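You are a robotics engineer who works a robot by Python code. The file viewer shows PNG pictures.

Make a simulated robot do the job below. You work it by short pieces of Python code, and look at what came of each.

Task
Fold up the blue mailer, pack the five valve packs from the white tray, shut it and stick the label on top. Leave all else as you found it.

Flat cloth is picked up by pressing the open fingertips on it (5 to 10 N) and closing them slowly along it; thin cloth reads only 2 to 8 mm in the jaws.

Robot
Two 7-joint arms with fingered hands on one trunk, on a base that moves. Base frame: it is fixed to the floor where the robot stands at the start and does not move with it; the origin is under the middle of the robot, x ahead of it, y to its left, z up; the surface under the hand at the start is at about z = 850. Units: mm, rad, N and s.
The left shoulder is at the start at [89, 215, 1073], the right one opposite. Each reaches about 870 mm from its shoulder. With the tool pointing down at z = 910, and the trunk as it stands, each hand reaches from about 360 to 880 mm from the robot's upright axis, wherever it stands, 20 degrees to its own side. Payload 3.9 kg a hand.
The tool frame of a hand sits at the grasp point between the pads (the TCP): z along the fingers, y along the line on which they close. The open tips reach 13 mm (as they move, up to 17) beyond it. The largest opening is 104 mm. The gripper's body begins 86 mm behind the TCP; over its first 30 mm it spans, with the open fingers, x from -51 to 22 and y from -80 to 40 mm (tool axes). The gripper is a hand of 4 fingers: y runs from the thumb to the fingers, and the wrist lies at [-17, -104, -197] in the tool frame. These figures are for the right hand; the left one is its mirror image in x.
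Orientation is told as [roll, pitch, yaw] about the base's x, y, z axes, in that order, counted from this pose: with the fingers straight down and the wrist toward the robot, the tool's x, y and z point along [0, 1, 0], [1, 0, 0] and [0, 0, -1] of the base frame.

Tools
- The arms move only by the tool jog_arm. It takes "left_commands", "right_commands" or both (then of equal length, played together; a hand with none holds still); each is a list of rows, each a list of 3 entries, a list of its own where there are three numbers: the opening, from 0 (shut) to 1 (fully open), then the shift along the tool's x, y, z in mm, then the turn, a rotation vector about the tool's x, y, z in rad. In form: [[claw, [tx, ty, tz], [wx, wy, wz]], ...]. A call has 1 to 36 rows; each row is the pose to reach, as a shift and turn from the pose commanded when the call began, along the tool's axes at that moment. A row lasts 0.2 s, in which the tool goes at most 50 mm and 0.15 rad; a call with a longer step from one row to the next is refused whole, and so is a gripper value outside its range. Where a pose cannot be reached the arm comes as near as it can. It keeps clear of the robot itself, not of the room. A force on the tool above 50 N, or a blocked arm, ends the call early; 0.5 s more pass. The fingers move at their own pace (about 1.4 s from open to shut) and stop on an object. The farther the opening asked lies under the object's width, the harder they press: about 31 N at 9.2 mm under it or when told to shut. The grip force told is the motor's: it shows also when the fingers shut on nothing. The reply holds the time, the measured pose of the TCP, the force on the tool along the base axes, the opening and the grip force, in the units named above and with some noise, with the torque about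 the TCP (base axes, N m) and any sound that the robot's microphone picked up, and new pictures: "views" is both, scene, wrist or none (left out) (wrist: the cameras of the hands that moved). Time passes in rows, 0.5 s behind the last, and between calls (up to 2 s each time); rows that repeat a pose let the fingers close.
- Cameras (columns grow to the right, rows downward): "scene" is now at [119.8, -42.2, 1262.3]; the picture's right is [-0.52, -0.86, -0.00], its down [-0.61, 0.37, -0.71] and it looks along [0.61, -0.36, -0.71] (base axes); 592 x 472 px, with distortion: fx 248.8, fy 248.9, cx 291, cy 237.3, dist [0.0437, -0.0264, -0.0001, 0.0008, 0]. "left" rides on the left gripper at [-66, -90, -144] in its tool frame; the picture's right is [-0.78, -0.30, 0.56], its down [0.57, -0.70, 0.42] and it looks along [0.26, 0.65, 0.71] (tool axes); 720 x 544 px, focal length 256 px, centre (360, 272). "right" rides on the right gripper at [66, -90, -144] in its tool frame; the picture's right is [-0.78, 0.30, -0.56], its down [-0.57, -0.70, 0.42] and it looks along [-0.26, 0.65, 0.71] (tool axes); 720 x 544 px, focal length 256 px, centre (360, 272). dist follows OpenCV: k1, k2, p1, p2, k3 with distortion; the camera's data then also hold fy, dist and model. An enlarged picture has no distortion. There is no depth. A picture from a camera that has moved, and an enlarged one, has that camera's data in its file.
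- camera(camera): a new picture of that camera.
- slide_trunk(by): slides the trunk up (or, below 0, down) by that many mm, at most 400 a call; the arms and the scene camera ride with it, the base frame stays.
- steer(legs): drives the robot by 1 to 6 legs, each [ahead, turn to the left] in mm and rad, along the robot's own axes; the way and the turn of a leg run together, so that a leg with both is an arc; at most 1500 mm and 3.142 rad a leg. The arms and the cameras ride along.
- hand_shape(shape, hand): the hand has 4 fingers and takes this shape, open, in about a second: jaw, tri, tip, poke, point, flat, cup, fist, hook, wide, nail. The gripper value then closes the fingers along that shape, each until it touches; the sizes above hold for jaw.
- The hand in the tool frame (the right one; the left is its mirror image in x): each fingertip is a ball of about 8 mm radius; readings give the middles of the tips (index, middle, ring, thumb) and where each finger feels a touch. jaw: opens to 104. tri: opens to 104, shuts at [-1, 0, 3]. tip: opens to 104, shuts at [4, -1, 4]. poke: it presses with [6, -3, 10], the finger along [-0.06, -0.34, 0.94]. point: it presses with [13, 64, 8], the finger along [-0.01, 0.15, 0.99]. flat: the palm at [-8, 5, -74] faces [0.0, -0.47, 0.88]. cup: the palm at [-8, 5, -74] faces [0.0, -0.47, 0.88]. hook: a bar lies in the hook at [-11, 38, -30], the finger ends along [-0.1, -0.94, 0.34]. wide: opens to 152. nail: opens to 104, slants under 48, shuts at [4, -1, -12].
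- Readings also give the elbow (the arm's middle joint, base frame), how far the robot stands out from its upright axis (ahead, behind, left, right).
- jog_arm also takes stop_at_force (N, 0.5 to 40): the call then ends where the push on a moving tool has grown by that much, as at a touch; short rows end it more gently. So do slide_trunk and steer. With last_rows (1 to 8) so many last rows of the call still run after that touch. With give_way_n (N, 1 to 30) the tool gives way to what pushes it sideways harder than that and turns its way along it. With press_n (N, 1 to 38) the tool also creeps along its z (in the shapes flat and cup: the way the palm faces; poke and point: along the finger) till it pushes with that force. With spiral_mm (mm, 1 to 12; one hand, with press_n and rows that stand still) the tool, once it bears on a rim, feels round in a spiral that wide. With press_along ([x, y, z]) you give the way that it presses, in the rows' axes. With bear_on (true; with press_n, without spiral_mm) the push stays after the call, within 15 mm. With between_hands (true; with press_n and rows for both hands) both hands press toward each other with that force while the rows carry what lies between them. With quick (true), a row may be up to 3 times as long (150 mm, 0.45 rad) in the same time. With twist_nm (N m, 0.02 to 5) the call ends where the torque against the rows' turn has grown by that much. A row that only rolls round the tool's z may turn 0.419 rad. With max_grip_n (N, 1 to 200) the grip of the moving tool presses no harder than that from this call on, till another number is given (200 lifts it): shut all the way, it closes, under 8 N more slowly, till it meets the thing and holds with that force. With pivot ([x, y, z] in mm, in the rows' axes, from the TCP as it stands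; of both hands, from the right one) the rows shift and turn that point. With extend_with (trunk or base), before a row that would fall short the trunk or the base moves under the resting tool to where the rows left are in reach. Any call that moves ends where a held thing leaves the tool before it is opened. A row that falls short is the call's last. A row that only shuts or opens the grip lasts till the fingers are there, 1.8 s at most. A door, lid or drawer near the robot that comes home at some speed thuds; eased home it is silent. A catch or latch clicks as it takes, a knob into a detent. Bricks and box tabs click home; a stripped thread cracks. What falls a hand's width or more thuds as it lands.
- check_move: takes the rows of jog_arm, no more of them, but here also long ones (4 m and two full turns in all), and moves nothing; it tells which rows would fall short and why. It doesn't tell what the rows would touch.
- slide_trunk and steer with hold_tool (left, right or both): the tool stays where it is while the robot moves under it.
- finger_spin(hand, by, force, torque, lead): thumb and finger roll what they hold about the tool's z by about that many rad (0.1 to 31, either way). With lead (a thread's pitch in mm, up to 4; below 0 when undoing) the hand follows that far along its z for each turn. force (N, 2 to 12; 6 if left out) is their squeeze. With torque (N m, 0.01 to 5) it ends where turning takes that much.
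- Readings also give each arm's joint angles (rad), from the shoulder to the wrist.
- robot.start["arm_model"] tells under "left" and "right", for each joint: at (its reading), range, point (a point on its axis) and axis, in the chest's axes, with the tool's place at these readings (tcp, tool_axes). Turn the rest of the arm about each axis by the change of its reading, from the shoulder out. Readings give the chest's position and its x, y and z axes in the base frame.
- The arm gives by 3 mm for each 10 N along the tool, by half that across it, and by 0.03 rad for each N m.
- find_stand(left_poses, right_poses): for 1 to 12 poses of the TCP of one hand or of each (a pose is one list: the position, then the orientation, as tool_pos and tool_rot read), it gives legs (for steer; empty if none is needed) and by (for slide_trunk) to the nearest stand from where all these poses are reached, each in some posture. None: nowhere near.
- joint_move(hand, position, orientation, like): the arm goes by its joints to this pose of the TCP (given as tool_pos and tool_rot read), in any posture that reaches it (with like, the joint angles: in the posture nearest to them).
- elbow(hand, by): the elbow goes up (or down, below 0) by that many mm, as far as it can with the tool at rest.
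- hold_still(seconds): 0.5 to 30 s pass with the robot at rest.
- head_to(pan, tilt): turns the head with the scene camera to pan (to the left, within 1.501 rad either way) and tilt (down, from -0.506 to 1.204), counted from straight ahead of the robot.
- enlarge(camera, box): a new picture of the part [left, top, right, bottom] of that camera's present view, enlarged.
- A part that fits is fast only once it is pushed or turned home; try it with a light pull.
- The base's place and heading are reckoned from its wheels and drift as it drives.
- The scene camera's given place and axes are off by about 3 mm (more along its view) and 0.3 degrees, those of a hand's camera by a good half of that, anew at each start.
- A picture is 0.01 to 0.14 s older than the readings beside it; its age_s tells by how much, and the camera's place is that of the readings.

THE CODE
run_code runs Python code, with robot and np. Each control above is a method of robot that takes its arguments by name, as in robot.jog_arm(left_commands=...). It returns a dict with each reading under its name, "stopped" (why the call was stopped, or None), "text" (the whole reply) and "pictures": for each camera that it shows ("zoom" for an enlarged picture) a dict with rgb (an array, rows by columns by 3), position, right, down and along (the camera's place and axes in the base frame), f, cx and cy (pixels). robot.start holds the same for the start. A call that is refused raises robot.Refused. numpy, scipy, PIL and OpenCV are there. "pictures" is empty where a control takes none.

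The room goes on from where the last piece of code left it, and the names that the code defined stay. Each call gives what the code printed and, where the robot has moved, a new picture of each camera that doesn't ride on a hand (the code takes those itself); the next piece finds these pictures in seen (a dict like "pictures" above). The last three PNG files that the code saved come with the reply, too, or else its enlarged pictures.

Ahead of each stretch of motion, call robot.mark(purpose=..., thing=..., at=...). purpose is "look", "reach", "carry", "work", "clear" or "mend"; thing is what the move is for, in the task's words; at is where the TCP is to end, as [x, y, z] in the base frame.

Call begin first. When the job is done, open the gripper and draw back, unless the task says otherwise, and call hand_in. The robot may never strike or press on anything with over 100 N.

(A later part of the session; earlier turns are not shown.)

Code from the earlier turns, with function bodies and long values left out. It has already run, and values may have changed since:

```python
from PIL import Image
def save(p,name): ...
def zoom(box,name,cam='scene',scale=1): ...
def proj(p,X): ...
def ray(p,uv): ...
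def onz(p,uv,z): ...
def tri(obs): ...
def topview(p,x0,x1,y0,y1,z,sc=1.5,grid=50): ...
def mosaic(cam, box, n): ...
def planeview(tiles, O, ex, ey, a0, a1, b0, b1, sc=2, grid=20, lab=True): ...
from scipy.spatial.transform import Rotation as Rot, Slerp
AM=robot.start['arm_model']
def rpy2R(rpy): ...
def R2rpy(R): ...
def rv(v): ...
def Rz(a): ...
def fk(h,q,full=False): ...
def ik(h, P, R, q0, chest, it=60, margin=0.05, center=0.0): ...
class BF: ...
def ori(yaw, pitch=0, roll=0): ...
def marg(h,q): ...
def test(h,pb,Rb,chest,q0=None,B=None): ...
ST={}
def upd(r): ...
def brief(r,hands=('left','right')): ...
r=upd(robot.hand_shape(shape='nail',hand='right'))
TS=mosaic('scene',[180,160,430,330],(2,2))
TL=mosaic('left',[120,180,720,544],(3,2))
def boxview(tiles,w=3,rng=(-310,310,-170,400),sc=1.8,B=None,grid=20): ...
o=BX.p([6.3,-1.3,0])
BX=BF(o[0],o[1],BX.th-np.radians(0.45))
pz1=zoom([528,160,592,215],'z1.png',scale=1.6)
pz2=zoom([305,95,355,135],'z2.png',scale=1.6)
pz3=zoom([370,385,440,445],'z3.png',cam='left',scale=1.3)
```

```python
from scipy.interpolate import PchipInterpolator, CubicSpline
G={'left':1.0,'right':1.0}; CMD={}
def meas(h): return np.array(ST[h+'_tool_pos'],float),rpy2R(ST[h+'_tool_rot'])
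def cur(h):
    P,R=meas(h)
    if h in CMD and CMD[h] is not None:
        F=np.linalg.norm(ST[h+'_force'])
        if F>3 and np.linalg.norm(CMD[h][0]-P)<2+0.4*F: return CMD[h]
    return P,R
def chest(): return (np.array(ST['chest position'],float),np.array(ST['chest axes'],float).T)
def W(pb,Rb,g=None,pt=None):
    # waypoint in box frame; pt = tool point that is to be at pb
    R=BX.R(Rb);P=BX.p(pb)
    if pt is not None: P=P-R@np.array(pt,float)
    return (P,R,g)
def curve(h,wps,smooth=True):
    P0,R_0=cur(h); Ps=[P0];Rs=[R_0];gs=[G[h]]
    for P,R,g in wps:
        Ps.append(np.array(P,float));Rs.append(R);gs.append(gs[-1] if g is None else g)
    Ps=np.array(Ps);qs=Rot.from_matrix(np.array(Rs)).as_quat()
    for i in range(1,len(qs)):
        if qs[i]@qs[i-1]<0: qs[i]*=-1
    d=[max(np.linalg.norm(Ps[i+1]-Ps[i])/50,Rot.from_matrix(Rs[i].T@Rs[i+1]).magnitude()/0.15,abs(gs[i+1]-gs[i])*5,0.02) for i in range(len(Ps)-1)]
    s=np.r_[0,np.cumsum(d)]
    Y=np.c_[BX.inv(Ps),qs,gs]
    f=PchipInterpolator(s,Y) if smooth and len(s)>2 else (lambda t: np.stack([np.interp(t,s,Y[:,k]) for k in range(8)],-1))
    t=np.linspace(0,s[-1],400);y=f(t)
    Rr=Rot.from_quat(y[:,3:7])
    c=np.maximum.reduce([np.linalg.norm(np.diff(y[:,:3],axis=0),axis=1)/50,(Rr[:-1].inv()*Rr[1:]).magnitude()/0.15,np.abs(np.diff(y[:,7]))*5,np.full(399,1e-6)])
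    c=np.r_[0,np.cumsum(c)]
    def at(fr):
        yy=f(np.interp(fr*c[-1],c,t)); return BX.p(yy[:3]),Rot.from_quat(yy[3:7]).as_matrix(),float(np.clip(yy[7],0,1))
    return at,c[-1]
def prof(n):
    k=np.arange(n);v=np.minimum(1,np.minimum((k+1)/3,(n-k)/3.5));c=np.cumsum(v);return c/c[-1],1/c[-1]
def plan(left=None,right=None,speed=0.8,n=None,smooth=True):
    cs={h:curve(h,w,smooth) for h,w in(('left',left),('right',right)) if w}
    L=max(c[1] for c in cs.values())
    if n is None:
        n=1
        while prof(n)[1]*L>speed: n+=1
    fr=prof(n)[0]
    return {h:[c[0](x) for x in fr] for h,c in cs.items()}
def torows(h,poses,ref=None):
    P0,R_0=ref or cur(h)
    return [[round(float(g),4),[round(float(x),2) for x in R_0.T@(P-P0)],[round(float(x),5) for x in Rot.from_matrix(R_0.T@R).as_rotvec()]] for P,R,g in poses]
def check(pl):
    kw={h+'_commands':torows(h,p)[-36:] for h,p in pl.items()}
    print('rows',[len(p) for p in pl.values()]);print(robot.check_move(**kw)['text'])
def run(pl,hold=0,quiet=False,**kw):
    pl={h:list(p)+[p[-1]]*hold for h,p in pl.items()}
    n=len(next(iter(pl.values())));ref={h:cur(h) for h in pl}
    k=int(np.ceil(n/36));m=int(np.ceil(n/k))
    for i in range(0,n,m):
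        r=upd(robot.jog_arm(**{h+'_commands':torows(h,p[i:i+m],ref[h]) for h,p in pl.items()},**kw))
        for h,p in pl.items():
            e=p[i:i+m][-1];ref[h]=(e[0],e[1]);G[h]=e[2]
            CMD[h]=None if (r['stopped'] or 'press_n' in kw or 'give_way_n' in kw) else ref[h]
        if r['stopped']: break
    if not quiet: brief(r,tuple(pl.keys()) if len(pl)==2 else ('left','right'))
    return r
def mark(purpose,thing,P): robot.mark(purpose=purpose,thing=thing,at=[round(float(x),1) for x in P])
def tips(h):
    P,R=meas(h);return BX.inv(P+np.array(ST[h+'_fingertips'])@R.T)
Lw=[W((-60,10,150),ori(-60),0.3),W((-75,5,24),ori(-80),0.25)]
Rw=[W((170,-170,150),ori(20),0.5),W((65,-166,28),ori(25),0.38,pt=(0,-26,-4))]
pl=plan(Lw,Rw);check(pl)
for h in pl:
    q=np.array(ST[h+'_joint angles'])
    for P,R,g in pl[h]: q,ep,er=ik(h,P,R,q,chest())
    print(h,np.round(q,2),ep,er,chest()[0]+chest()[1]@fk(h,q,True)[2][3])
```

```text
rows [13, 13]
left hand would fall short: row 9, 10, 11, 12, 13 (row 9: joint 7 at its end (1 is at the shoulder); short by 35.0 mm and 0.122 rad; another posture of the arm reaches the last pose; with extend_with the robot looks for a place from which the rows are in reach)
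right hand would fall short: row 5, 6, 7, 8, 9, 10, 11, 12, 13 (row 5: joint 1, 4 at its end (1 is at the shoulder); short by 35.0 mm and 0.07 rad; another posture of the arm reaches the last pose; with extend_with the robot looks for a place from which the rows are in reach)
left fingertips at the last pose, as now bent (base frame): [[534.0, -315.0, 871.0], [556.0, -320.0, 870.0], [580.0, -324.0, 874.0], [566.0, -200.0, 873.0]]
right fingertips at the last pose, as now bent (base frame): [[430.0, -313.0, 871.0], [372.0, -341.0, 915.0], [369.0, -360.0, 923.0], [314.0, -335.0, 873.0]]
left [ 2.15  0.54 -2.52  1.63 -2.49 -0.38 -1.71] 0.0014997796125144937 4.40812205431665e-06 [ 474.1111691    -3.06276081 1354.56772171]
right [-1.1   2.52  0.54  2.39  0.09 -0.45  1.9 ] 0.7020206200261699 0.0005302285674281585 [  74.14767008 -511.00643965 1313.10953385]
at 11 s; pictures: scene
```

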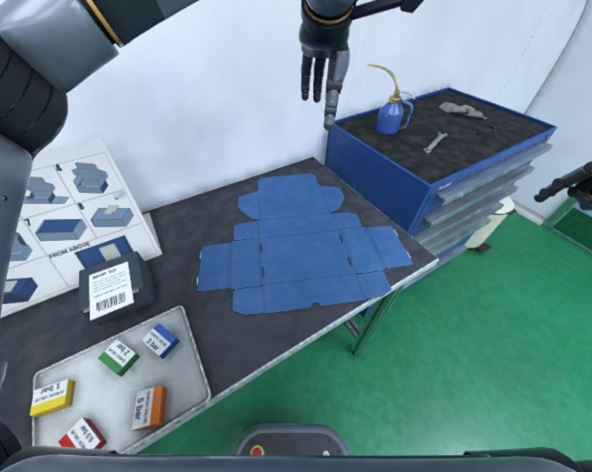

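```python
for h in ('left','right'):
    P,R,pts,axs=fk(h,np.zeros(7),True)
    print(h,np.round(P),'\n',np.round(R.T,2),'\n',np.round(pts),'\n',np.round(axs,2))
rng=np.random.default_rng(0)
def allsol(h,P,R,ch=None,N=60):
    ch=ch or chest();rg=np.array(AM[h]['range']);out=[]
    for k in range(N):
        q,ep,er=ik(h,P,R,rng.uniform(rg[:,0],rg[:,1]),ch,it=50)
        if ep<1 and er<0.01: out.append(q)
    return np.array(out)
def elb(h,q,ch=None):
    ch=ch or chest(); return ch[0]+ch[1]@fk(h,q,True)[2][3]
for h,w in (('left',Lw[-1]),('right',Rw[-1])):
    S=allsol(h,w[0],w[1]);S=S[np.lexsort((S[:,2],S[:,5]>0))]
    print(h)
    for q in S[::max(1,len(S)//16)]: print(np.round(q,2),round(marg(h,q),2),np.round(BX.inv(elb(h,q))))
print(BX.inv(chest()[0]))
```

```text
left [  35.  268. -850.] 
 [[ 0.   1.  -0. ]
 [ 0.8 -0.  -0.6]
 [-0.6 -0.  -0.8]] 
 [[  70.  154.    0.]
 [  70.  223.    0.]
 [  70.  223.  -87.]
 [ 100.  223. -289.]
 [  70.  223. -398.]
 [  70.  285. -630.]
 [  70.  285. -685.]] 
 [[ 0.   -0.96 -0.3 ]
 [ 1.    0.    0.  ]
 [-0.    0.    1.  ]
 [-0.   -1.    0.  ]
 [-0.    0.    1.  ]
 [-0.   -1.    0.  ]
 [-0.    0.    1.  ]]
right [  35. -268. -850.] 
 [[ 0.   1.  -0. ]
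 [ 0.8 -0.  -0.6]
 [-0.6 -0.  -0.8]] 
 [[  70. -153.    0.]
 [  70. -223.    0.]
 [  70. -223.  -87.]
 [ 100. -223. -289.]
 [  70. -223. -398.]
 [  70. -284. -630.]
 [  70. -285. -685.]] 
 [[ 0.   -0.96  0.3 ]
 [-1.    0.   -0.  ]
 [ 0.   -0.   -1.  ]
 [-0.   -1.    0.  ]
 [ 0.   -0.   -1.  ]
 [-0.   -1.    0.  ]
 [-0.   -0.   -1.  ]]
left
[ 2.15  0.55 -2.51  1.63 -2.51 -0.38 -1.7 ] 0.06 [-290. -159.  504.]
[ 2.15  0.55 -2.51  1.63 -2.51 -0.38 -1.7 ] 0.06 [-290. -159.  504.]
[ 2.15  0.55 -2.51  1.63 -2.51 -0.38 -1.7 ] 0.06 [-290. -159.  504.]
[ 2.15  0.56 -2.5   1.64 -2.53 -0.37 -1.68] 0.07 [-292. -158.  504.]
[ 2.14  0.57 -2.48  1.64 -2.56 -0.36 -1.66] 0.08 [-295. -158.  503.]
[ 2.1   0.64 -2.4   1.69 -2.8  -0.3  -1.48] 0.06 [-315. -154.  498.]
[ 2.1   0.64 -2.4   1.69 -2.81 -0.3  -1.48] 0.05 [-315. -154.  498.]
[ 2.01  0.78 -2.25  1.83  2.79 -0.2  -0.91] 0.07 [-356. -149.  482.]
[ 1.71  0.99 -1.98  1.96  1.77 -0.31 -0.14] 0.55 [-430. -147.  420.]
[ 1.7   1.   -1.96  1.96  1.75 -0.32 -0.13] 0.55 [-432. -147.  417.]
[ 0.89  0.95 -1.05  1.96  1.33 -0.91 -0.16] 0.56 [-480. -183.  244.]
[ 0.83  0.91 -0.97  1.95  1.29 -0.97 -0.18] 0.56 [-477. -189.  227.]
[ 0.79  0.88 -0.92  1.95  1.27 -1.   -0.19] 0.56 [-474. -193.  216.]
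[ 0.78  0.87 -0.91  1.95  1.26 -1.02 -0.19] 0.57 [-473. -194.  212.]
[ 0.39  0.1  -0.28  1.86  0.68 -1.67 -0.6 ] 0.34 [-316. -284.   71.]
[ 0.38  0.04 -0.25  1.85  0.63 -1.69 -0.64] 0.31 [-302. -289.   70.]
[ 0.39 -0.29 -0.04  1.8   0.32 -1.82 -0.89] 0.11 [-217. -315.   80.]
[ 1.96  0.84 -2.46  1.88  0.65  0.18  1.08] 0.11 [-381. -147.  466.]
[ 1.84  0.91 -2.35  1.78  0.07  0.23  1.57] 0.22 [-405. -144.  442.]
[ 1.44  1.02 -1.78  1.62 -0.96  0.5   2.35] 0.66 [-455. -149.  360.]
[ 1.43  1.02 -1.76  1.61 -0.98  0.51  2.36] 0.65 [-456. -150.  358.]
[ 1.1   0.99 -1.3   1.58 -1.35  0.75  2.51] 0.49 [-472. -164.  289.]
[ 0.83  0.87 -0.9   1.57 -1.62  0.98  2.53] 0.47 [-467. -184.  222.]
[ 0.73  0.79 -0.75  1.57 -1.72  1.08  2.52] 0.48 [-458. -195.  194.]
[ 0.43  0.21 -0.12  1.6  -2.33  1.58  2.27] 0.43 [-348. -264.   84.]
[ 0.43  0.19 -0.1   1.6  -2.35  1.59  2.26] 0.42 [-344. -266.   82.]
[ 0.39 -0.21  0.21  1.67 -2.76  1.79  1.98] 0.1 [-245. -303.   75.]
right
[-0.18  0.2  -0.45  2.46  0.18 -1.57 -0.07] 0.05 [ 153. -527.   42.]
[-0.19  0.16 -0.44  2.46  0.16 -1.58 -0.1 ] 0.05 [ 143. -527.   41.]
[-0.2   0.13 -0.44  2.46  0.14 -1.59 -0.12] 0.06 [ 133. -527.   40.]
[-0.23 -0.03 -0.42  2.44  0.06 -1.62 -0.26] 0.07 [  87. -527.   41.]
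[-0.28 -0.31 -0.39  2.4  -0.1  -1.65 -0.5 ] 0.09 [  10. -519.   58.]
[-0.28 -0.32 -0.39  2.4  -0.1  -1.65 -0.51] 0.08 [   7. -518.   59.]
[-0.29 -0.35 -0.39  2.4  -0.12 -1.65 -0.54] 0.05 [  -1. -517.   62.]
[-0.29 -0.35 -0.39  2.4  -0.12 -1.65 -0.54] 0.05 [  -1. -517.   62.]
[-1.1   2.52  0.54  2.39  0.09 -0.45  1.9 ] 0.05 [ 326. -362.  463.]
[-1.1   2.52  0.54  2.39  0.09 -0.45  1.9 ] 0.05 [ 326. -362.  463.]
[-1.1   2.52  0.54  2.39  0.09 -0.45  1.9 ] 0.05 [ 326. -362.  463.]
[ 2.28  0.88 -2.5   2.38 -2.81  0.48 -1.01] 0.05 [ 232. -284.  541.]
[ 1.84  1.32 -2.12  2.33 -2.36  0.56 -1.9 ] 0.18 [ 346. -333.  452.]
[ 1.83  1.32 -2.11  2.33 -2.35  0.56 -1.91] 0.18 [ 347. -334.  451.]
[ 1.8   1.34 -2.08  2.33 -2.34  0.57 -1.94] 0.18 [ 351. -337.  445.]
[ 1.77  1.35 -2.05  2.33 -2.33  0.58 -1.96] 0.18 [ 354. -339.  441.]
[ 1.61  1.4  -1.89  2.33 -2.29  0.62 -2.08] 0.18 [ 367. -351.  418.]
[ 1.44  1.44 -1.71  2.33 -2.26  0.67 -2.17] 0.18 [ 377. -362.  396.]
[ 1.34  1.45 -1.61  2.33 -2.24  0.69 -2.22] 0.18 [ 381. -368.  385.]
[ 0.57  1.36 -0.82  2.31 -2.2   0.91 -2.55] 0.2 [ 395. -417.  283.]
[ 0.21  1.1  -0.44  2.3  -2.26  1.11 -2.79] 0.21 [ 371. -455.  196.]
[ 0.18  1.07 -0.41  2.3  -2.27  1.13 -2.81] 0.19 [ 368. -459.  188.]
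[-0.13  0.36 -0.08  2.33 -2.57  1.5   2.92] 0.08 [ 213. -516.   56.]
[-0.21  0.01  0.    2.35 -2.76  1.61  2.62] 0.1 [ 112. -524.   39.]
[-116.42326345 -527.21580438  328.1       ]
at 11 s; pictures: none, as the robot has not moved
```

```python
QA=np.array([0.6,0.9,-0.7,1.9,1.4,-1.1,-0.3])
def bestA(h,P,R,ch=None,zmin=130):
    ch=ch or chest();best=None
    for q3 in (0.3,-0.2,-0.6,-1.0,-1.4):
      for q7 in (-1.2,1.0):
        q0=QA.copy();q0[2]=q3;q0[0]=0.2-0.7*q3;q0[6]=q7
        q,ep,er=ik(h,P,R,q0,ch,it=40)
        if ep<1 and er<0.01 and q[5]<0:
            e=BX.inv(elb(h,q,ch));sc=marg(h,q)-(0.004*(zmin-e[2]) if e[2]<zmin else 0)
            if best is None or sc>best[0]: best=(sc,q,e)
    return best
def show(h,w,dz=0,txt=''):
    c=chest();b=bestA(h,w[0],w[1],(c[0]+[0,0,dz],c[1]))
    print(txt,h,None if b is None else (round(b[0],2),np.round(b[1],2),np.round(b[2])))
for dz in (0,70):
  for u,yaw,pitch in [(65,25,0),(95,25,0),(95,45,0),(95,45,20),(95,60,0),(95,30,-20)]:
    show('right',W((u,-166,8),ori(yaw,pitch),pt=(0,-26,-10)),dz,f'{dz} {u} {yaw} {pitch}')
  for u,yaw,pitch in [(90,180,-30),(90,140,0),(90,-140,0),(90,-140,-40)]:
    show('right',W((u,-166,8),ori(yaw,pitch),pt=(8,26,-10)),dz,f'{dz} idx {u} {yaw} {pitch}')
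  show('left',Lw[-1],dz)
  show('right',W((165,190,8),ori(45),pt=(0,-26,-10)),dz,'dust')
  show('right',W((165,190,8),ori(55,30),pt=(0,-26,-10)),dz,'dust')
```

```text
0 65 25 0 right (np.float64(0.05), array([ 1.38,  1.41, -2.1 ,  2.46,  0.12, -0.68,  1.51]), array([ 380., -362.,  375.]))
0 95 25 0 right (np.float64(0.05), array([ 1.3 ,  1.52, -2.04,  2.46,  0.15, -0.6 ,  1.4 ]), array([ 392., -395.,  375.]))
0 95 45 0 right (np.float64(0.06), array([-0.05,  0.92, -0.45,  2.45,  0.81, -1.15, -0.02]), array([ 336., -510.,  141.]))
0 95 45 20 right (np.float64(0.2), array([ 0.19,  1.55, -1.  ,  2.32, -0.22, -0.06,  1.19]), array([ 404., -493.,  303.]))
0 95 60 0 right (np.float64(0.1), array([ 0.  ,  0.92, -0.41,  2.41,  1.05, -1.2 , -0.32]), array([ 338., -496.,  143.]))
0 95 30 -20 right (np.float64(0.16), array([ 0.29,  0.94, -0.7 ,  2.36,  0.78, -1.48,  0.44]), array([ 343., -428.,  159.]))
0 idx 90 180 -30 right (np.float64(0.16), array([ 0.58,  0.94, -0.86,  2.36,  1.19, -1.81, -1.96]), array([ 341., -361.,  192.]))
0 idx 90 140 0 right (np.float64(0.56), array([ 1.1 ,  1.15, -1.29,  1.95,  2.06, -1.38, -1.69]), array([ 356., -314.,  312.]))
0 idx 90 -140 0 right (np.float64(0.2), array([ 1.33,  0.82, -1.53,  2.03,  1.75, -1.81, -2.49]), array([ 280., -235.,  317.]))
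0 idx 90 -140 -40 right None
 left (np.float64(0.59), array([ 0.56,  0.62, -0.63,  1.92,  1.08, -1.28, -0.31]), array([-436., -226.,  140.]))
dust right None
dust right None
70 65 25 0 right (np.float64(0.23), array([-0.24,  0.46, -0.56,  2.29,  0.21, -1.18,  0.09]), array([ 220., -557.,  135.]))
70 95 25 0 right (np.float64(0.22), array([-0.26,  0.51, -0.47,  2.3 ,  0.31, -1.16,  0.04]), array([ 233., -564.,  142.]))
70 95 45 0 right (np.float64(0.22), array([-0.16,  0.68, -0.46,  2.29,  0.67, -1.13, -0.24]), array([ 280., -539.,  164.]))
70 95 45 20 right (np.float64(0.37), array([ 0.1 ,  1.34, -1.01,  2.14, -0.24, -0.03,  1.04]), array([ 392., -499.,  310.]))
70 95 60 0 right (np.float64(0.25), array([-0.09,  0.75, -0.46,  2.26,  0.91, -1.17, -0.49]), array([ 300., -518.,  176.]))
70 95 30 -20 right (np.float64(0.33), array([ 0.06,  0.64, -0.63,  2.19,  0.5 , -1.5 ,  0.18]), array([ 276., -472.,  157.]))
70 idx 90 180 -30 right (np.float64(0.28), array([ 0.47,  0.87, -0.95,  2.24,  0.99, -1.72, -2.04]), array([ 328., -380.,  230.]))
70 idx 90 140 0 right (np.float64(0.68), array([ 1.02,  1.05, -1.37,  1.84,  1.97, -1.3 , -1.77]), array([ 343., -305.,  349.]))
70 idx 90 -140 0 right (np.float64(0.3), array([ 1.25,  0.72, -1.64,  1.91,  1.63, -1.71, -2.53]), array([ 265., -230.,  354.]))
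70 idx 90 -140 -40 right (np.float64(0.13), array([ 0.29,  0.97, -0.91,  2.38,  0.77, -1.59, -2.76]), array([ 345., -432.,  230.]))
 left (np.float64(0.71), array([ 0.47,  0.55, -0.66,  1.81,  1.  , -1.19, -0.42]), array([-424., -249.,  184.]))
dust right None
dust right None
at 11 s; pictures: none, as the robot has not moved
```

```python
def jmove(h,w,like=None):
    if like is None: like=bestA(h,w[0],w[1])[1]
    r=upd(robot.joint_move(hand=h,position=[float(x) for x in w[0]],orientation=[float(x) for x in R2rpy(w[1])],like=[float(x) for x in like]))
    CMD[h]=None;brief(r,(h,));return r
wl=W((-72,5,120),ori(-80))
b=bestA('left',wl[0],wl[1]);print(b)
q,ep,er=ik('left',wl[0],wl[1],np.array([0.9,0.95,-1.0,2.0,1.3,-0.95,-0.16]),chest());print(q,ep,er,BX.inv(elb('left',q)))
mark('reach','blue mailer (hold its base)',Lw[-1][0])
r=jmove('left',wl,q)
wr=W((150,-170,110),ori(50,15),pt=(0,-26,-10))
q,ep,er=ik('right',wr[0],wr[1],np.array([0.3,1.3,-0.7,2.3,1.0,-0.8,0]),chest());print(q,ep,er,BX.inv(elb('right',q)))
print(bestA('right',wr[0],wr[1]))
```

```text
(np.float64(0.5149679229399868), array([ 0.71644499,  0.67543979, -0.55160235,  1.99830208,  1.21609168,
       -1.41606941, -0.18157427]), array([-435.68584524, -193.21576402,  177.90259414]))
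[ 0.99376083  0.9921051  -0.90524979  2.02449569  1.46167565 -1.0694448
 -0.10124743] 0.07050292462035207 3.7607383663290876e-05 [-480.96437238 -172.88686347  277.07287594]
t 15.9 stopped: None
  left box [-71.2   4.1 119.1] F [0.6 0.5 0. ] open 103.7 grip 0.0 q [ 0.99  0.98 -0.89  2.02  1.46 -1.08 -0.1 ]
[-1.10192     1.85056351  0.87609537  2.46327     2.04928855 -0.34207285
 -0.55086645] 1.6008721422065195 0.004955793085650125 [ 388.2633741  -527.39268332  415.45111399]
(np.float64(0.04999999999999982), array([-0.03515043,  2.12404856, -0.13323935,  2.46327   ,  2.71303065,
       -0.2397127 , -1.0235266 ]), array([ 364.74999294, -497.85548287,  475.63673856]))
at 16 s; pictures: scene
```

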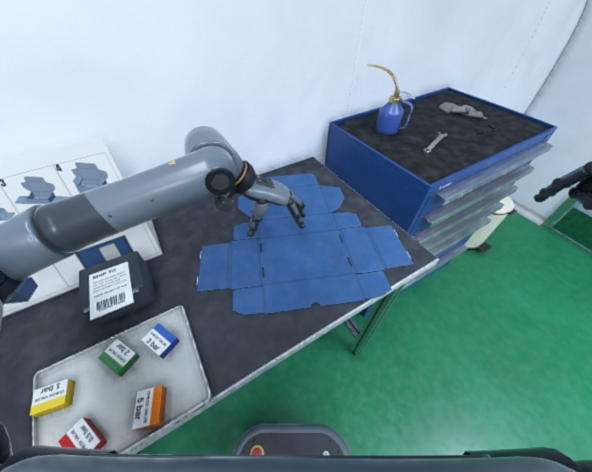

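```python
mark('reach','blue mailer front wall',BX.p([90,-150,40]))
r=upd(robot.slide_trunk(by=80,hold_tool='left'));brief(r)
wr=W((140,-170,85),ori(45,10),pt=(0,-26,-10))
for q0 in ([0.1,1.0,-0.5,2.3,0.9,-0.9,0],[0.3,1.2,-0.8,2.3,0.7,-0.6,0.3]):
    q,ep,er=ik('right',wr[0],wr[1],np.array(q0),chest());print(np.round(q,2),ep,er,BX.inv(elb('right',q)))
print(bestA('right',wr[0],wr[1]))
```

```text
t 17.6 stopped: None
  left box [-71.4   3.2 118.8] F [-0.2 -0.3 -0.8] open 103.7 grip 0.1 q [ 0.88  0.93 -0.99  1.97  1.33 -0.96 -0.15]
  right box [ 383.3 -186.4  337.6] F [0.5 0.6 0.4] open 98.2 grip 0.0 q [-0.51  1.28  0.95  2.31  1.45 -1.46  0.38]
[-0.24  1.22 -0.29  2.45  1.07 -0.7  -0.16] 0.006256306096455995 3.846985036584277e-05 [ 376.64462153 -552.62096201  298.45910207]
[ 0.07  1.61 -0.72  2.45  0.91 -0.33  0.19] 0.014525883166693796 0.00010204383853089285 [ 404.85822654 -503.80109007  400.1292963 ]
(np.float64(0.09864930188099086), array([ 0.66718404,  1.71992095, -1.43612908,  2.4146207 ,  0.4263192 ,
       -0.13573627,  0.68519104]), array([ 403.97239846, -473.44788983,  443.00726185]))
at 18 s; pictures: scene
```

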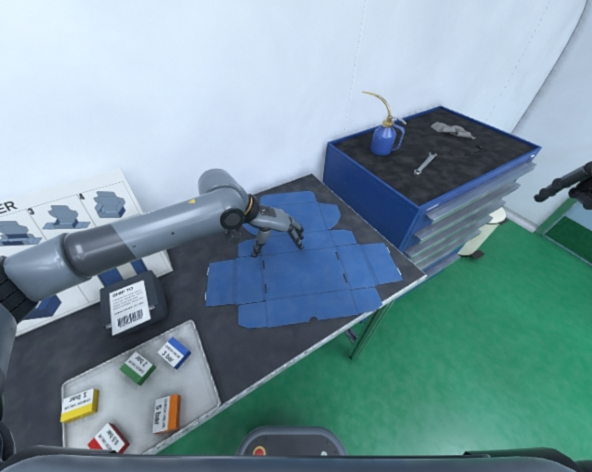

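```python
Lw=[W((-72,5,24),ori(-80),0.3)]
Rw=[W((260,-130,170),ori(30,0),0.6),W((150,-140,70),ori(40,5),0.4),W((92,-166,30),ori(40,5),0.38,pt=(0,-26,-10))]
pl=plan(Lw,Rw);check(pl)
```

```text
rows [15, 15]
every row is in reach
left fingertips at the last pose, as now bent (base frame): [[535.0, -318.0, 872.0], [558.0, -323.0, 871.0], [581.0, -327.0, 875.0], [567.0, -203.0, 874.0]]
right fingertips at the last pose, as now bent (base frame): [[415.0, -318.0, 875.0], [362.0, -361.0, 918.0], [364.0, -381.0, 926.0], [308.0, -369.0, 866.0]]
at 18 s; pictures: scene
```

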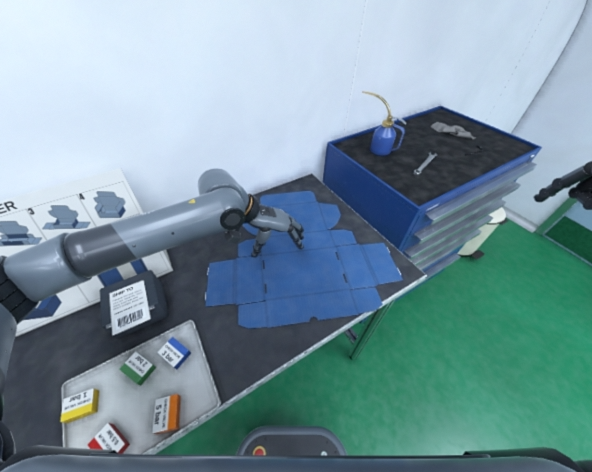

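```python
mark('reach','blue mailer front wall',Rw[-1][0])
r=run(pl)
print(ST['left_fingertips'],ST['right_fingertips'])
mark('work','blue mailer (hold its base down)',BX.p([-72,5,15]))
r=upd(robot.jog_arm(left_commands=[[0.3,[0,0,3],[0,0,0]]]+[[0.3,[0,0,5],[0,0,0]]]*5,press_n=14,bear_on=True));CMD['left']=None;brief(r)
print(tips('left'),tips('right'))
def cam(c): return robot.camera(camera=c)['pictures'][c]
def zoomat(c,Pb,half,name,scale=1.3):
    p=cam(c);P=BX.p(Pb);uv=proj(p,P)[0];d=(P-p['position'])@p['along'];hw=half*p['f']/d
    H_,W_=p['rgb'].shape[:2];hh=hw*H_/W_
    cx=np.clip(uv[0],hw,W_-hw);cy=np.clip(uv[1],hh,H_-hh)
    return zoom([int(cx-hw),int(cy-hh),int(cx+hw),int(cy+hh)],name,cam=c,scale=scale)
tc=tips('right')[[0,3]].mean(0)
pa=zoomat('left',tc,55,'z1.png');pb=zoomat('right',tc,45,'z2.png');pc=zoomat('scene',tc,70,'z3.png')
```

```text
t 21.0 stopped: None
  > left joints allow a turn about the tool's z of: [2.793, -2.443]
  > right joints allow a turn about the tool's z of: [1.92, -4.538]
  left box [-71.4   6.5  24.6] F [ 0.1  0.1 -0.1] open 30.4 grip 0.0 q [ 0.78  0.83 -1.09  1.81  1.22 -0.83 -0.25]
  right box [  73.7 -144.    22.1] F [-0.5 -0.2  0.2] open 39.8 grip 0.1 q [-0.11  0.96 -0.6   2.35  0.61 -0.84  0.07]
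[[-9.2, 22.6, 4.2], [10.7, 22.7, 2.6], [31.1, 22.9, 0.7], [0.9, -25.1, 3.2]] [[9.8, 26.2, -12.6], [-10.6, -3.1, -45.6], [-30.2, -6.4, -53.9], [0.6, -27.7, -13.2]]
t 22.6 stopped: None
  > left joints allow a turn about the tool's z of: [2.793, -2.443]
  left box [-73.2   8.1  16.8] F [-3.  -0.  14.4] open 31.7 grip 0.0 q [ 0.77  0.81 -1.1   1.78  1.21 -0.82 -0.26]
     left_mean force [0.64, 1.56, 14.78]
     left_still pressing with 14
     left_touch [[-13.5, 23.1, 13.4], None, None, [-4.1, -29.1, 12.8]]
  right box [  74.5 -146.4   22.7] F [ 0.  -0.4 -0.6] open 39.8 grip 0.0 q [-0.11  0.96 -0.6   2.35  0.61 -0.84  0.07]
     right_mean force [0.49, 0.01, 0.03]
[[-49.3090778    2.96645031  12.56747805]
 [-51.06478003  22.65693776  13.38736434]
 [-56.02970347  42.68118781  16.30951173]
 [-98.94802349   3.42221508  14.07324996]] [[  50.95879119 -133.56611443   37.58427667]
 [  87.17934117 -145.19508048   67.85784448]
 [ 104.79383326 -135.73314314   75.86667774]
 [  92.47880749 -168.89906711   33.35571883]]
at 23 s; pictures: scene, z1.png, z2.png, z3.png
```

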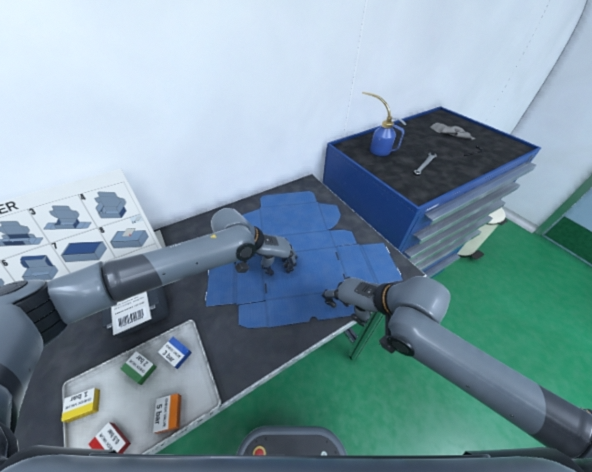

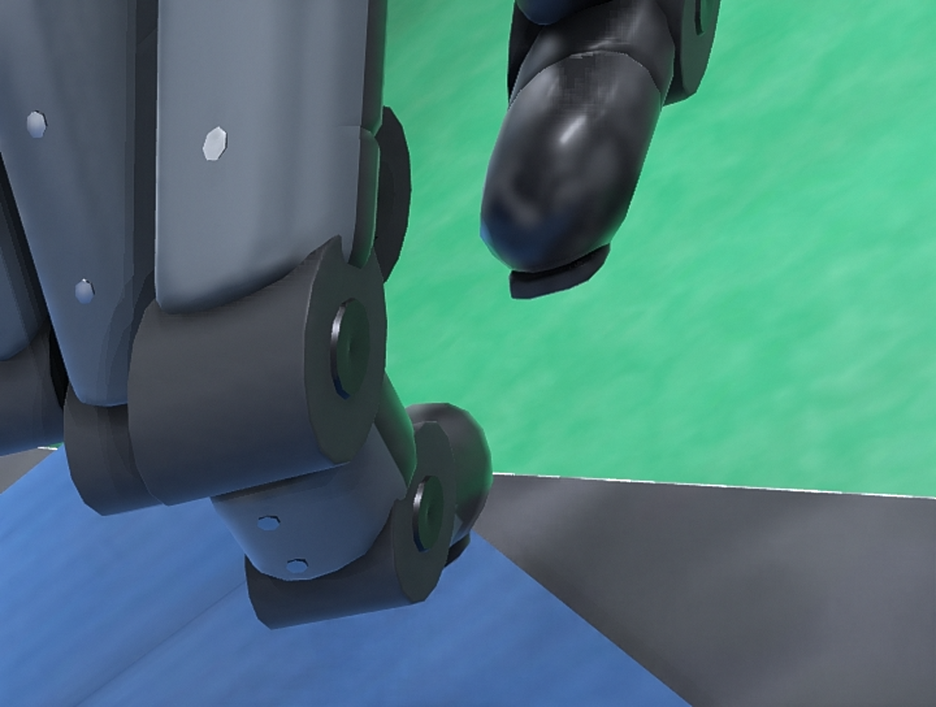

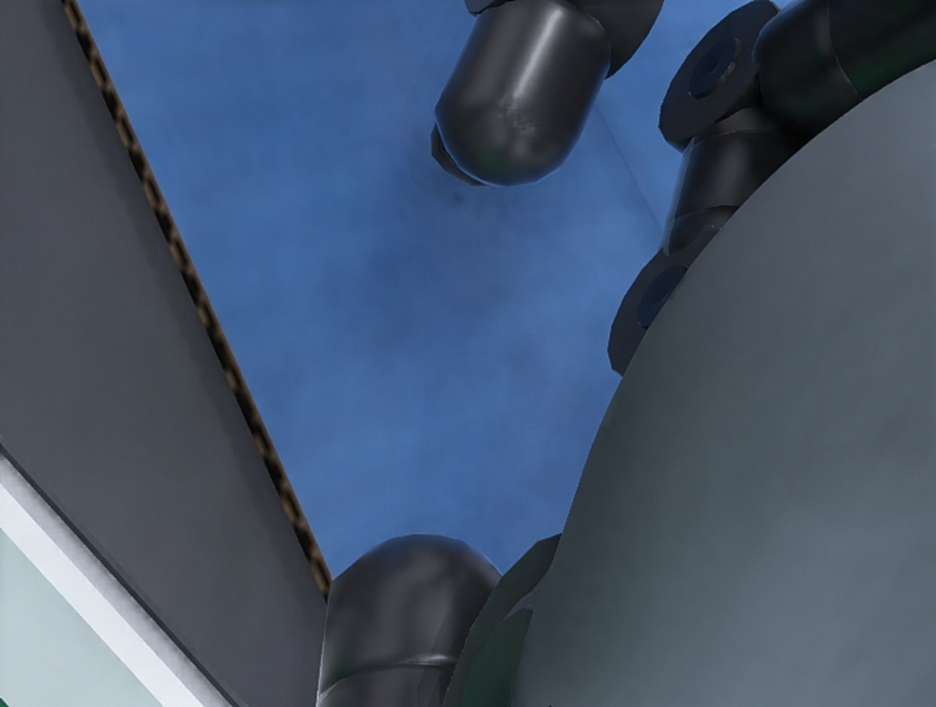

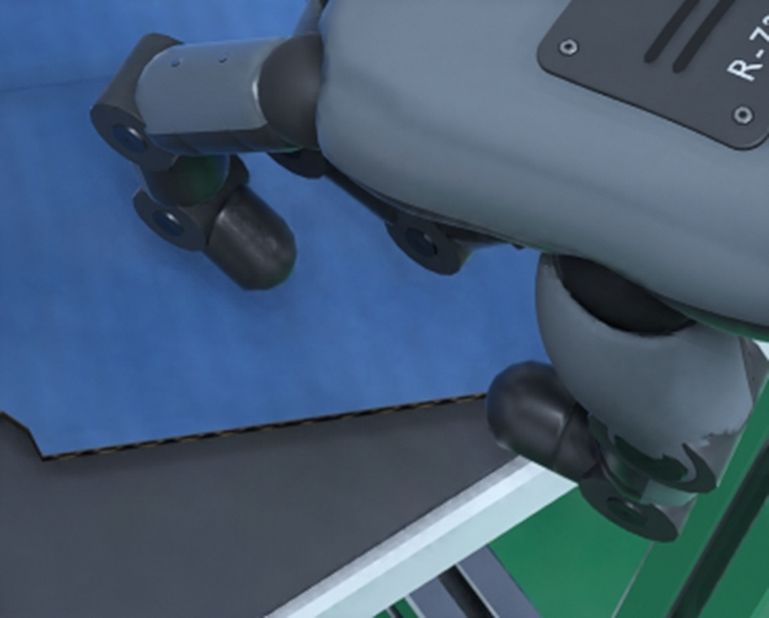

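```python
def U(p,uv,s=1.3): return (p,(uv[0]/s,uv[1]/s))
P,R=meas('right')
for nm,a,c in [('DIP',(428,512),(168,220)),('PIP',(348,345),(127,140)),('idx tip',(447,447),(258,250)),('thumb tip',(556,200),(528,405))]:
    X,res=tri([U(pa,a),U(pc,c)]);print(nm,np.round((X-P)@R,1),np.round(res,1))
# thumb IP pin: scene ray cut with plane x=+12
def onplane(p,uv,P0,n):
    d=ray(p,uv);return p['position']+d*((P0-p['position'])@n)/(d@n)
X=onplane(*U(pc,(632,520)),P+R@[12.5,0,0],R[:,0]);print('thumb IP',np.round((X-P)@R,1))
X=onplane(*U(pc,(528,405)),P+R@[0.6,0,0],R[:,0]);print('thumb tip',np.round((X-P)@R,1))
for uv,x in [((556,200),0.6),((512,297),-4),((512,272),-4),((570,288),4),((605,262),6),((608,245),6)]:
    X=onplane(*U(pa,uv),P+R@[x,0,0],R[:,0]);print(uv,np.round((X-P)@R,1))
print(np.round((pa['position']-P)@R))
TRr=mosaic('right',[0,100,480,544],(2,2))
Image.fromarray(boxview(TRr,3.3,(-20,220,-200,-60),5,grid=10)).save('t0.png')
```

```text
DIP [ 21.9  39.5 -19.3] [0.1 0.1]
PIP [ 24.9  51.1 -42. ] [0.7 0.7]
idx tip [ 15.   24.1 -17. ] [0.7 0.7]
thumb tip [  2.8 -27.6 -13.8] [0.2 0.2]
thumb IP [ 12.5 -52.  -23.5]
thumb tip [  0.6 -27.6  -9. ]
(556, 200) [  0.6 -31.5 -12.1]
(512, 297) [ -4.  -28.   -4.6]
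(512, 272) [ -4.  -28.6  -7. ]
(570, 288) [  4.  -26.1  -4.8]
(605, 262) [  6.  -30.6  -4.4]
(608, 245) [  6.  -31.7  -5.6]
[ 125.  210. -119.]
at 23 s; pictures: t0.png
```

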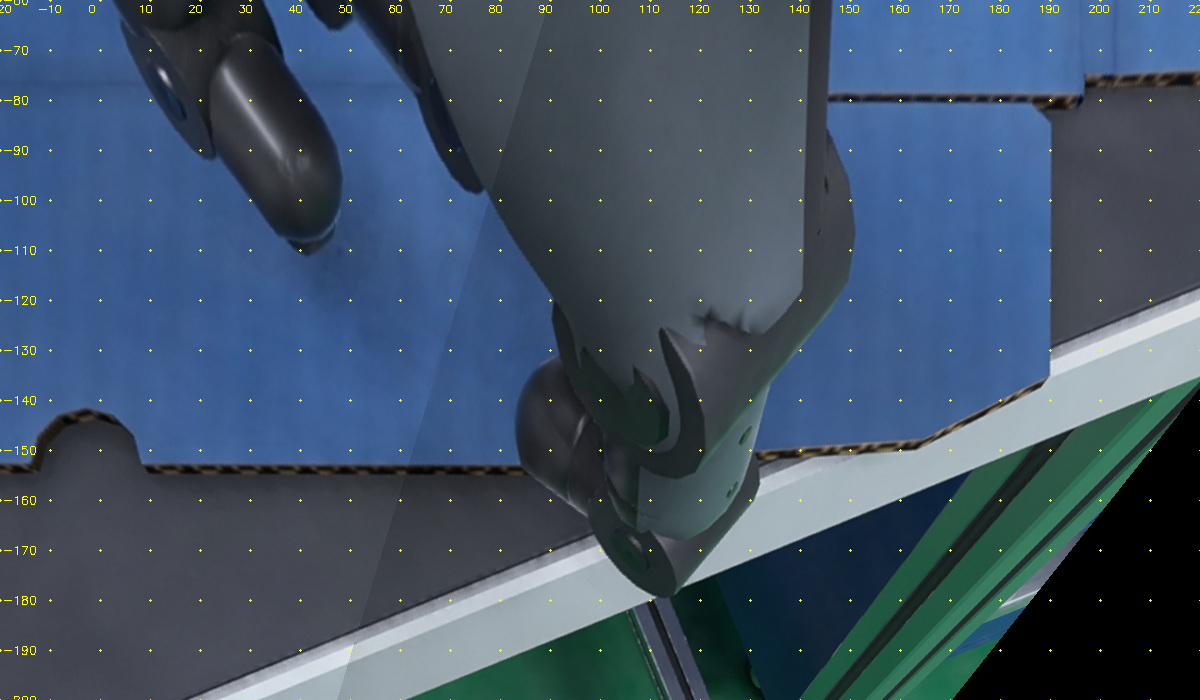

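```python
TH=np.array([0.6,-27.7,-13.2])
Rn=ori(30,12)
pl=plan(right=[W((72,-167,18),Rn,0.38,pt=TH)]);check(pl)
mark('reach','blue mailer front wall',W((72,-159,10),Rn,0.38,pt=TH)[0])
r=run(pl,quiet=True)
def line(h,d,n,g=None,R=None):
    P,R_=cur(h);g=G[h] if g is None else g
    return {h:[(P+BX.M@np.array(d,float)*(k+1)/n,R_,g) for k in range(n)]}
r=run(line('right',(0,0,-12),10),stop_at_force=2)
print(tips('right'))
```

```text
rows [4]
every row is in reach
right fingertips at the last pose, as now bent (base frame): [[396.0, -321.0, 878.0], [365.0, -348.0, 905.0], [363.0, -367.0, 912.0], [346.0, -340.0, 868.0]]
t 27.1 stopped: stopped in row 10 (right hand): the force on the tool changed by as much as was asked; the commanded pose now lies on the row's line, as far along as the tool got
  > right joints allow a turn about the tool's z of: [1.047, -4.887]
  > stopped in row 10 (right hand): the force on the tool changed by as much as was asked; the commanded pose now lies on the row's line, as far along as the tool got
  left box [-68.    8.   15.8] F [ 3.1  0.9 15. ] open 30.2 grip 0.0 q [ 0.78  0.81 -1.1   1.78  1.21 -0.82 -0.26]
     left_still pressing with 14
     left_touch [None, None, None, [-4.5, -27.4, 13.3]]
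  right box [  58.9 -140.3    1.2] F [ 0.3 -0.2  1.2] open 40.0 grip 0.0 q [-0.26  0.76 -0.62  2.28  0.29 -0.73  0.18]
     right_touch [None, None, None, [3.4, -31.2, -5.0]]
[[  38.82087798 -125.2185252    18.8657016 ]
 [  74.28250096 -145.52455126   45.20556875]
 [  93.70900322 -139.91379898   52.62651669]
 [  73.34621956 -166.3413806     8.51574736]]
at 27 s; pictures: scene
```

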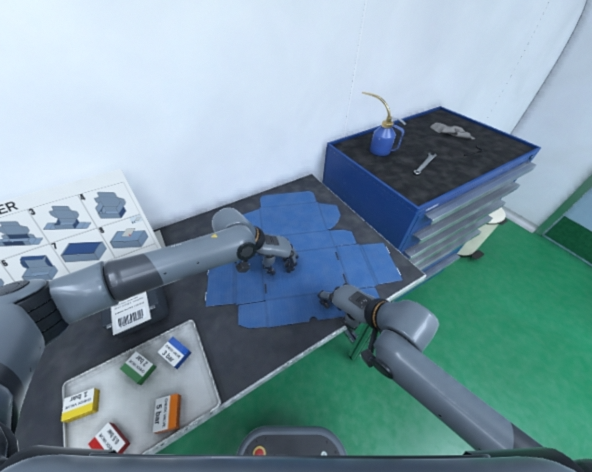

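```python
tc=tips('right')[3]
pa=zoomat('left',tc,35,'z1.png');pb=zoomat('right',tc,30,'z2.png');pc=zoomat('scene',tc,45,'z3.png')
print(ST['left_tool_rot'],ST['left_fingertips'],ST['right_fingertips'],ST['chest position'],ST['chest axes'])
```

```text
[0.006, -0.002, -1.746] [[-8.5, 23.0, 4.4], [11.4, 24.6, 4.2], [31.1, 22.9, 0.7], [0.3, -23.2, 3.4]] [[9.8, 26.2, -12.6], [-10.6, -3.1, -45.6], [-30.2, -6.4, -53.9], [0.6, -27.7, -13.2]] [67.6, -38.0, 1258.2] [[0.8787, -0.4774, 0.0015], [0.4774, 0.8787, 0.0007], [-0.0016, 0.0001, 1.0]]
at 27 s; pictures: z1.png, z2.png, z3.png
```

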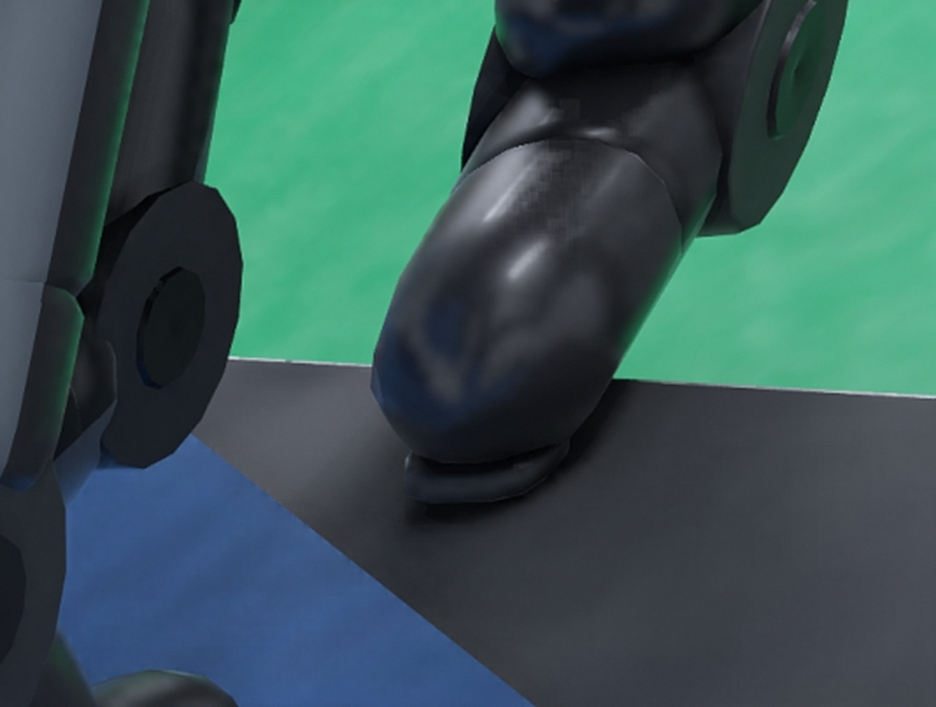

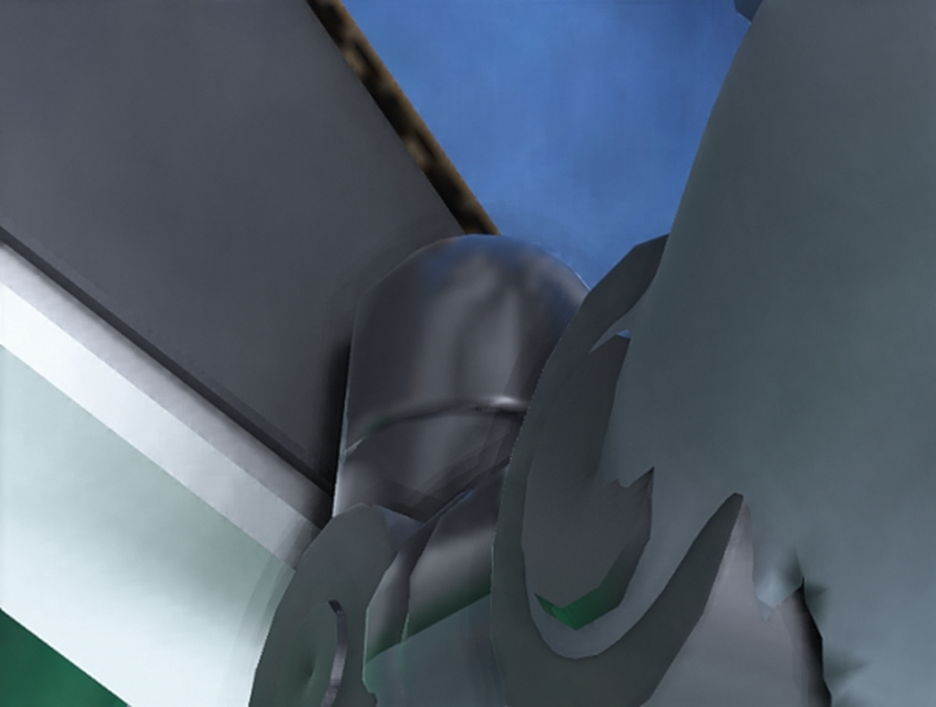

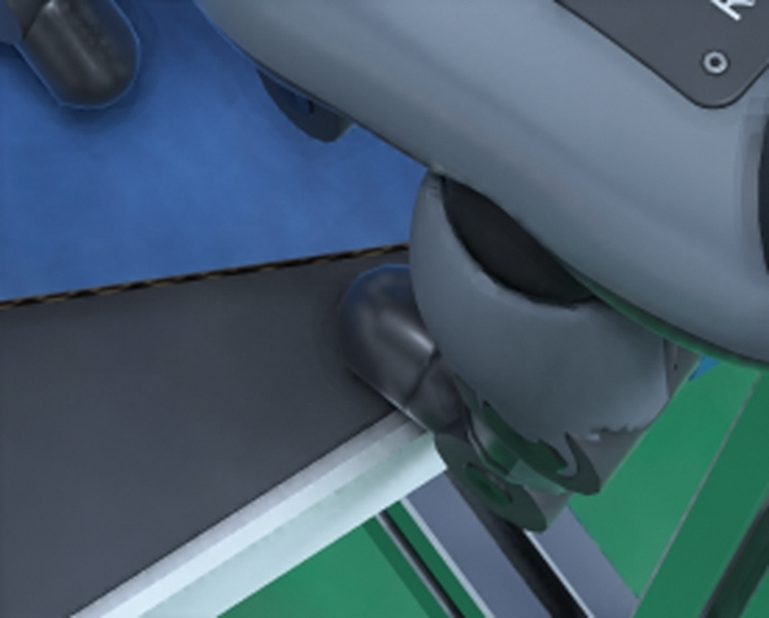

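```python
mark('work','blue mailer front wall',W((72,-155,8.3),ori(30,6),0.38,pt=TH)[0])
Rn=ori(30,6)
ps=[W((73,-165.5,8.4),ori(30,10),0.38,pt=TH),W((73,-164.5,8.3),ori(30,8),0.38,pt=TH),W((73,-163.5,8.2),Rn,0.38,pt=TH)]+[W((73,-162.5+1.2*k,8.2),Rn,0.38,pt=TH) for k in range(11)]
r=run({'right':ps},stop_at_force=4)
print(tips('right'))
tc=tips('right')[3]
pa=zoomat('left',tc,35,'z1.png');pb=zoomat('right',tc,30,'z2.png')
```

```text
t 29.2 stopped: stopped in row 8 (right hand): the force on the tool changed by as much as was asked; the commanded pose now lies on the row's line, as far along as the tool got
  > right joints allow a turn about the tool's z of: [1.396, -4.887]
  > stopped in row 8 (right hand): the force on the tool changed by as much as was asked; the commanded pose now lies on the row's line, as far along as the tool got
  left box [-70.4   8.2  14.6] F [-0.1 -0.5 13.7] open 28.2 grip 3.0 q [ 0.77  0.81 -1.09  1.78  1.22 -0.81 -0.27]
     left_still pressing with 14
     left_touch [[-13.3, 20.0, 12.7], None, None, [-4.2, -20.9, 11.8]]
  right box [  57.3 -134.5   -1.4] F [-0.1 -1.3  2.1] open 39.8 grip 0.0 q [-0.17  0.75 -0.64  2.26  0.32 -0.88  0.21]
     right_touch [None, None, None, [2.3, -28.4, -4.5]]
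[[  36.51636323 -117.91149631   13.93117982]
 [  70.3912014  -136.20495648   43.62115546]
 [  89.46772321 -130.11694755   51.55604441]
 [  72.69483277 -160.4587411     8.10105954]]
at 29 s; pictures: scene, z1.png, z2.png
```

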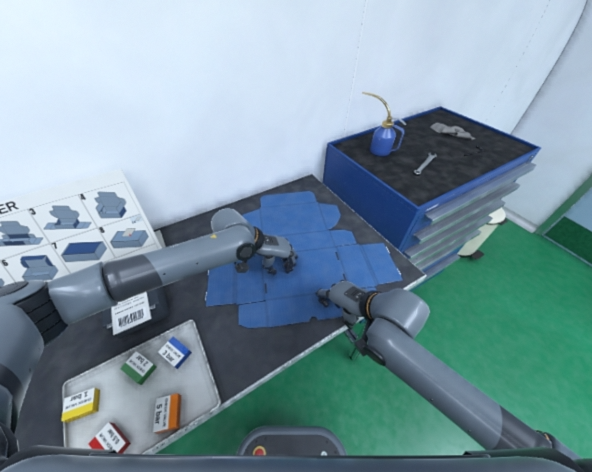

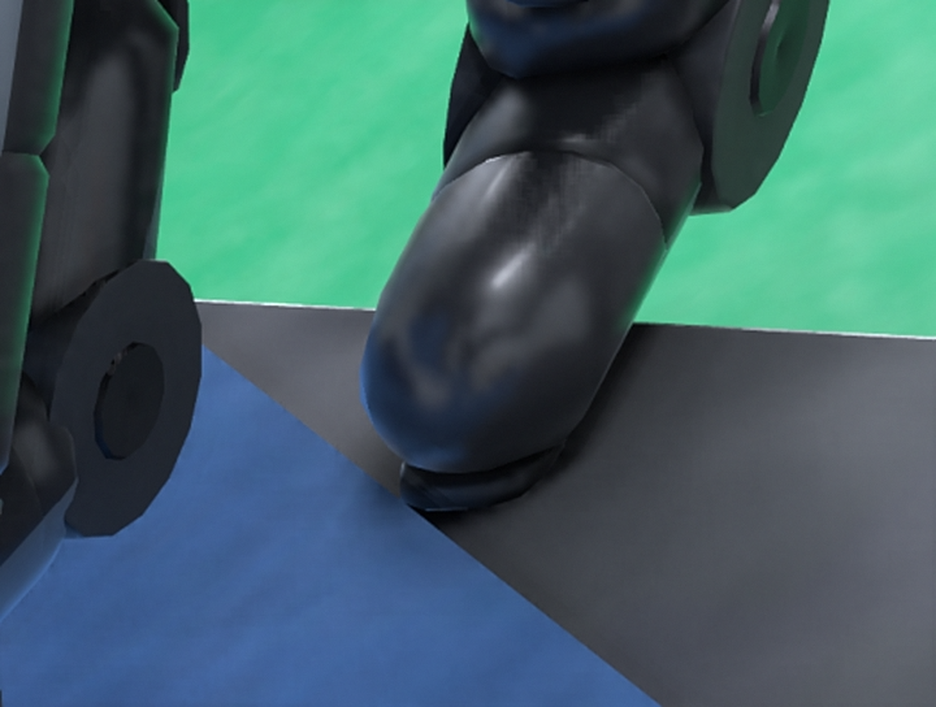

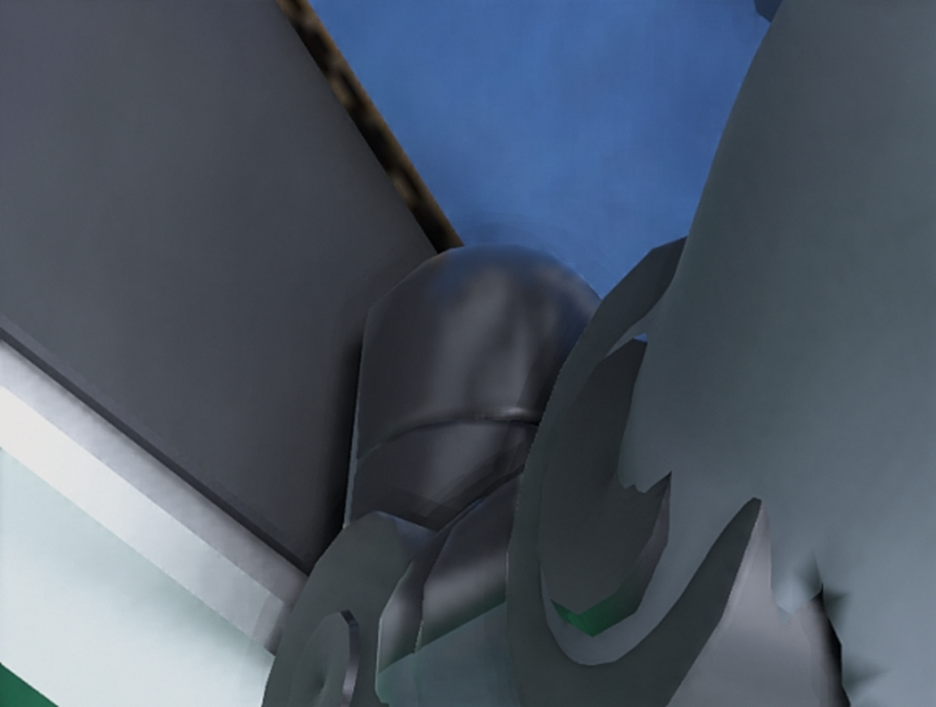

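```python
P,R=cur('right')
along=[float(x) for x in R.T@BX.M@np.array([0,1.,0])]
mark('work','blue mailer front wall',P+BX.M@np.array([0,6,20]))
ps=[(P+BX.M@np.array([0,dv,dw]),R,0.38) for dv,dw in [(1,0),(2,0),(2.5,0),(3,0),(3,0.5),(3,1.5),(3,3),(3.2,5),(3.5,8),(4,11),(4.5,14),(5,17),(5.8,20)]]
r=run({'right':ps},press_n=4,press_along=along)
print(tips('right'))
tc=tips('right')[3]
pa=zoomat('left',tc,45,'z1.png');pb=zoomat('right',tc,40,'z2.png')
```

```text
t 32.1 stopped: None
  > right joints allow a turn about the tool's z of: [1.571, -4.887]
  left box [-70.2   8.6  14.6] F [-0.4 -0.7 14.3] open 28.4 grip 1.0 q [ 0.77  0.81 -1.09  1.78  1.22 -0.81 -0.26]
     left_still pressing with 14
     left_touch [[-13.1, 21.7, 12.0], None, None, [-4.9, -22.1, 11.9]]
  right box [  56.2 -126.4   17.4] F [ 0.1  0.5 -0.3] open 39.8 grip 0.0 q [-0.13  0.76 -0.63  2.29  0.35 -0.93  0.23]
[[  35.38474766 -109.8115305    32.73117982]
 [  69.25958583 -128.10499067   62.42115546]
 [  88.33610765 -122.01698173   70.35604441]
 [  69.035829   -151.76638471   27.29013833]]
at 32 s; pictures: scene, z1.png, z2.png
```

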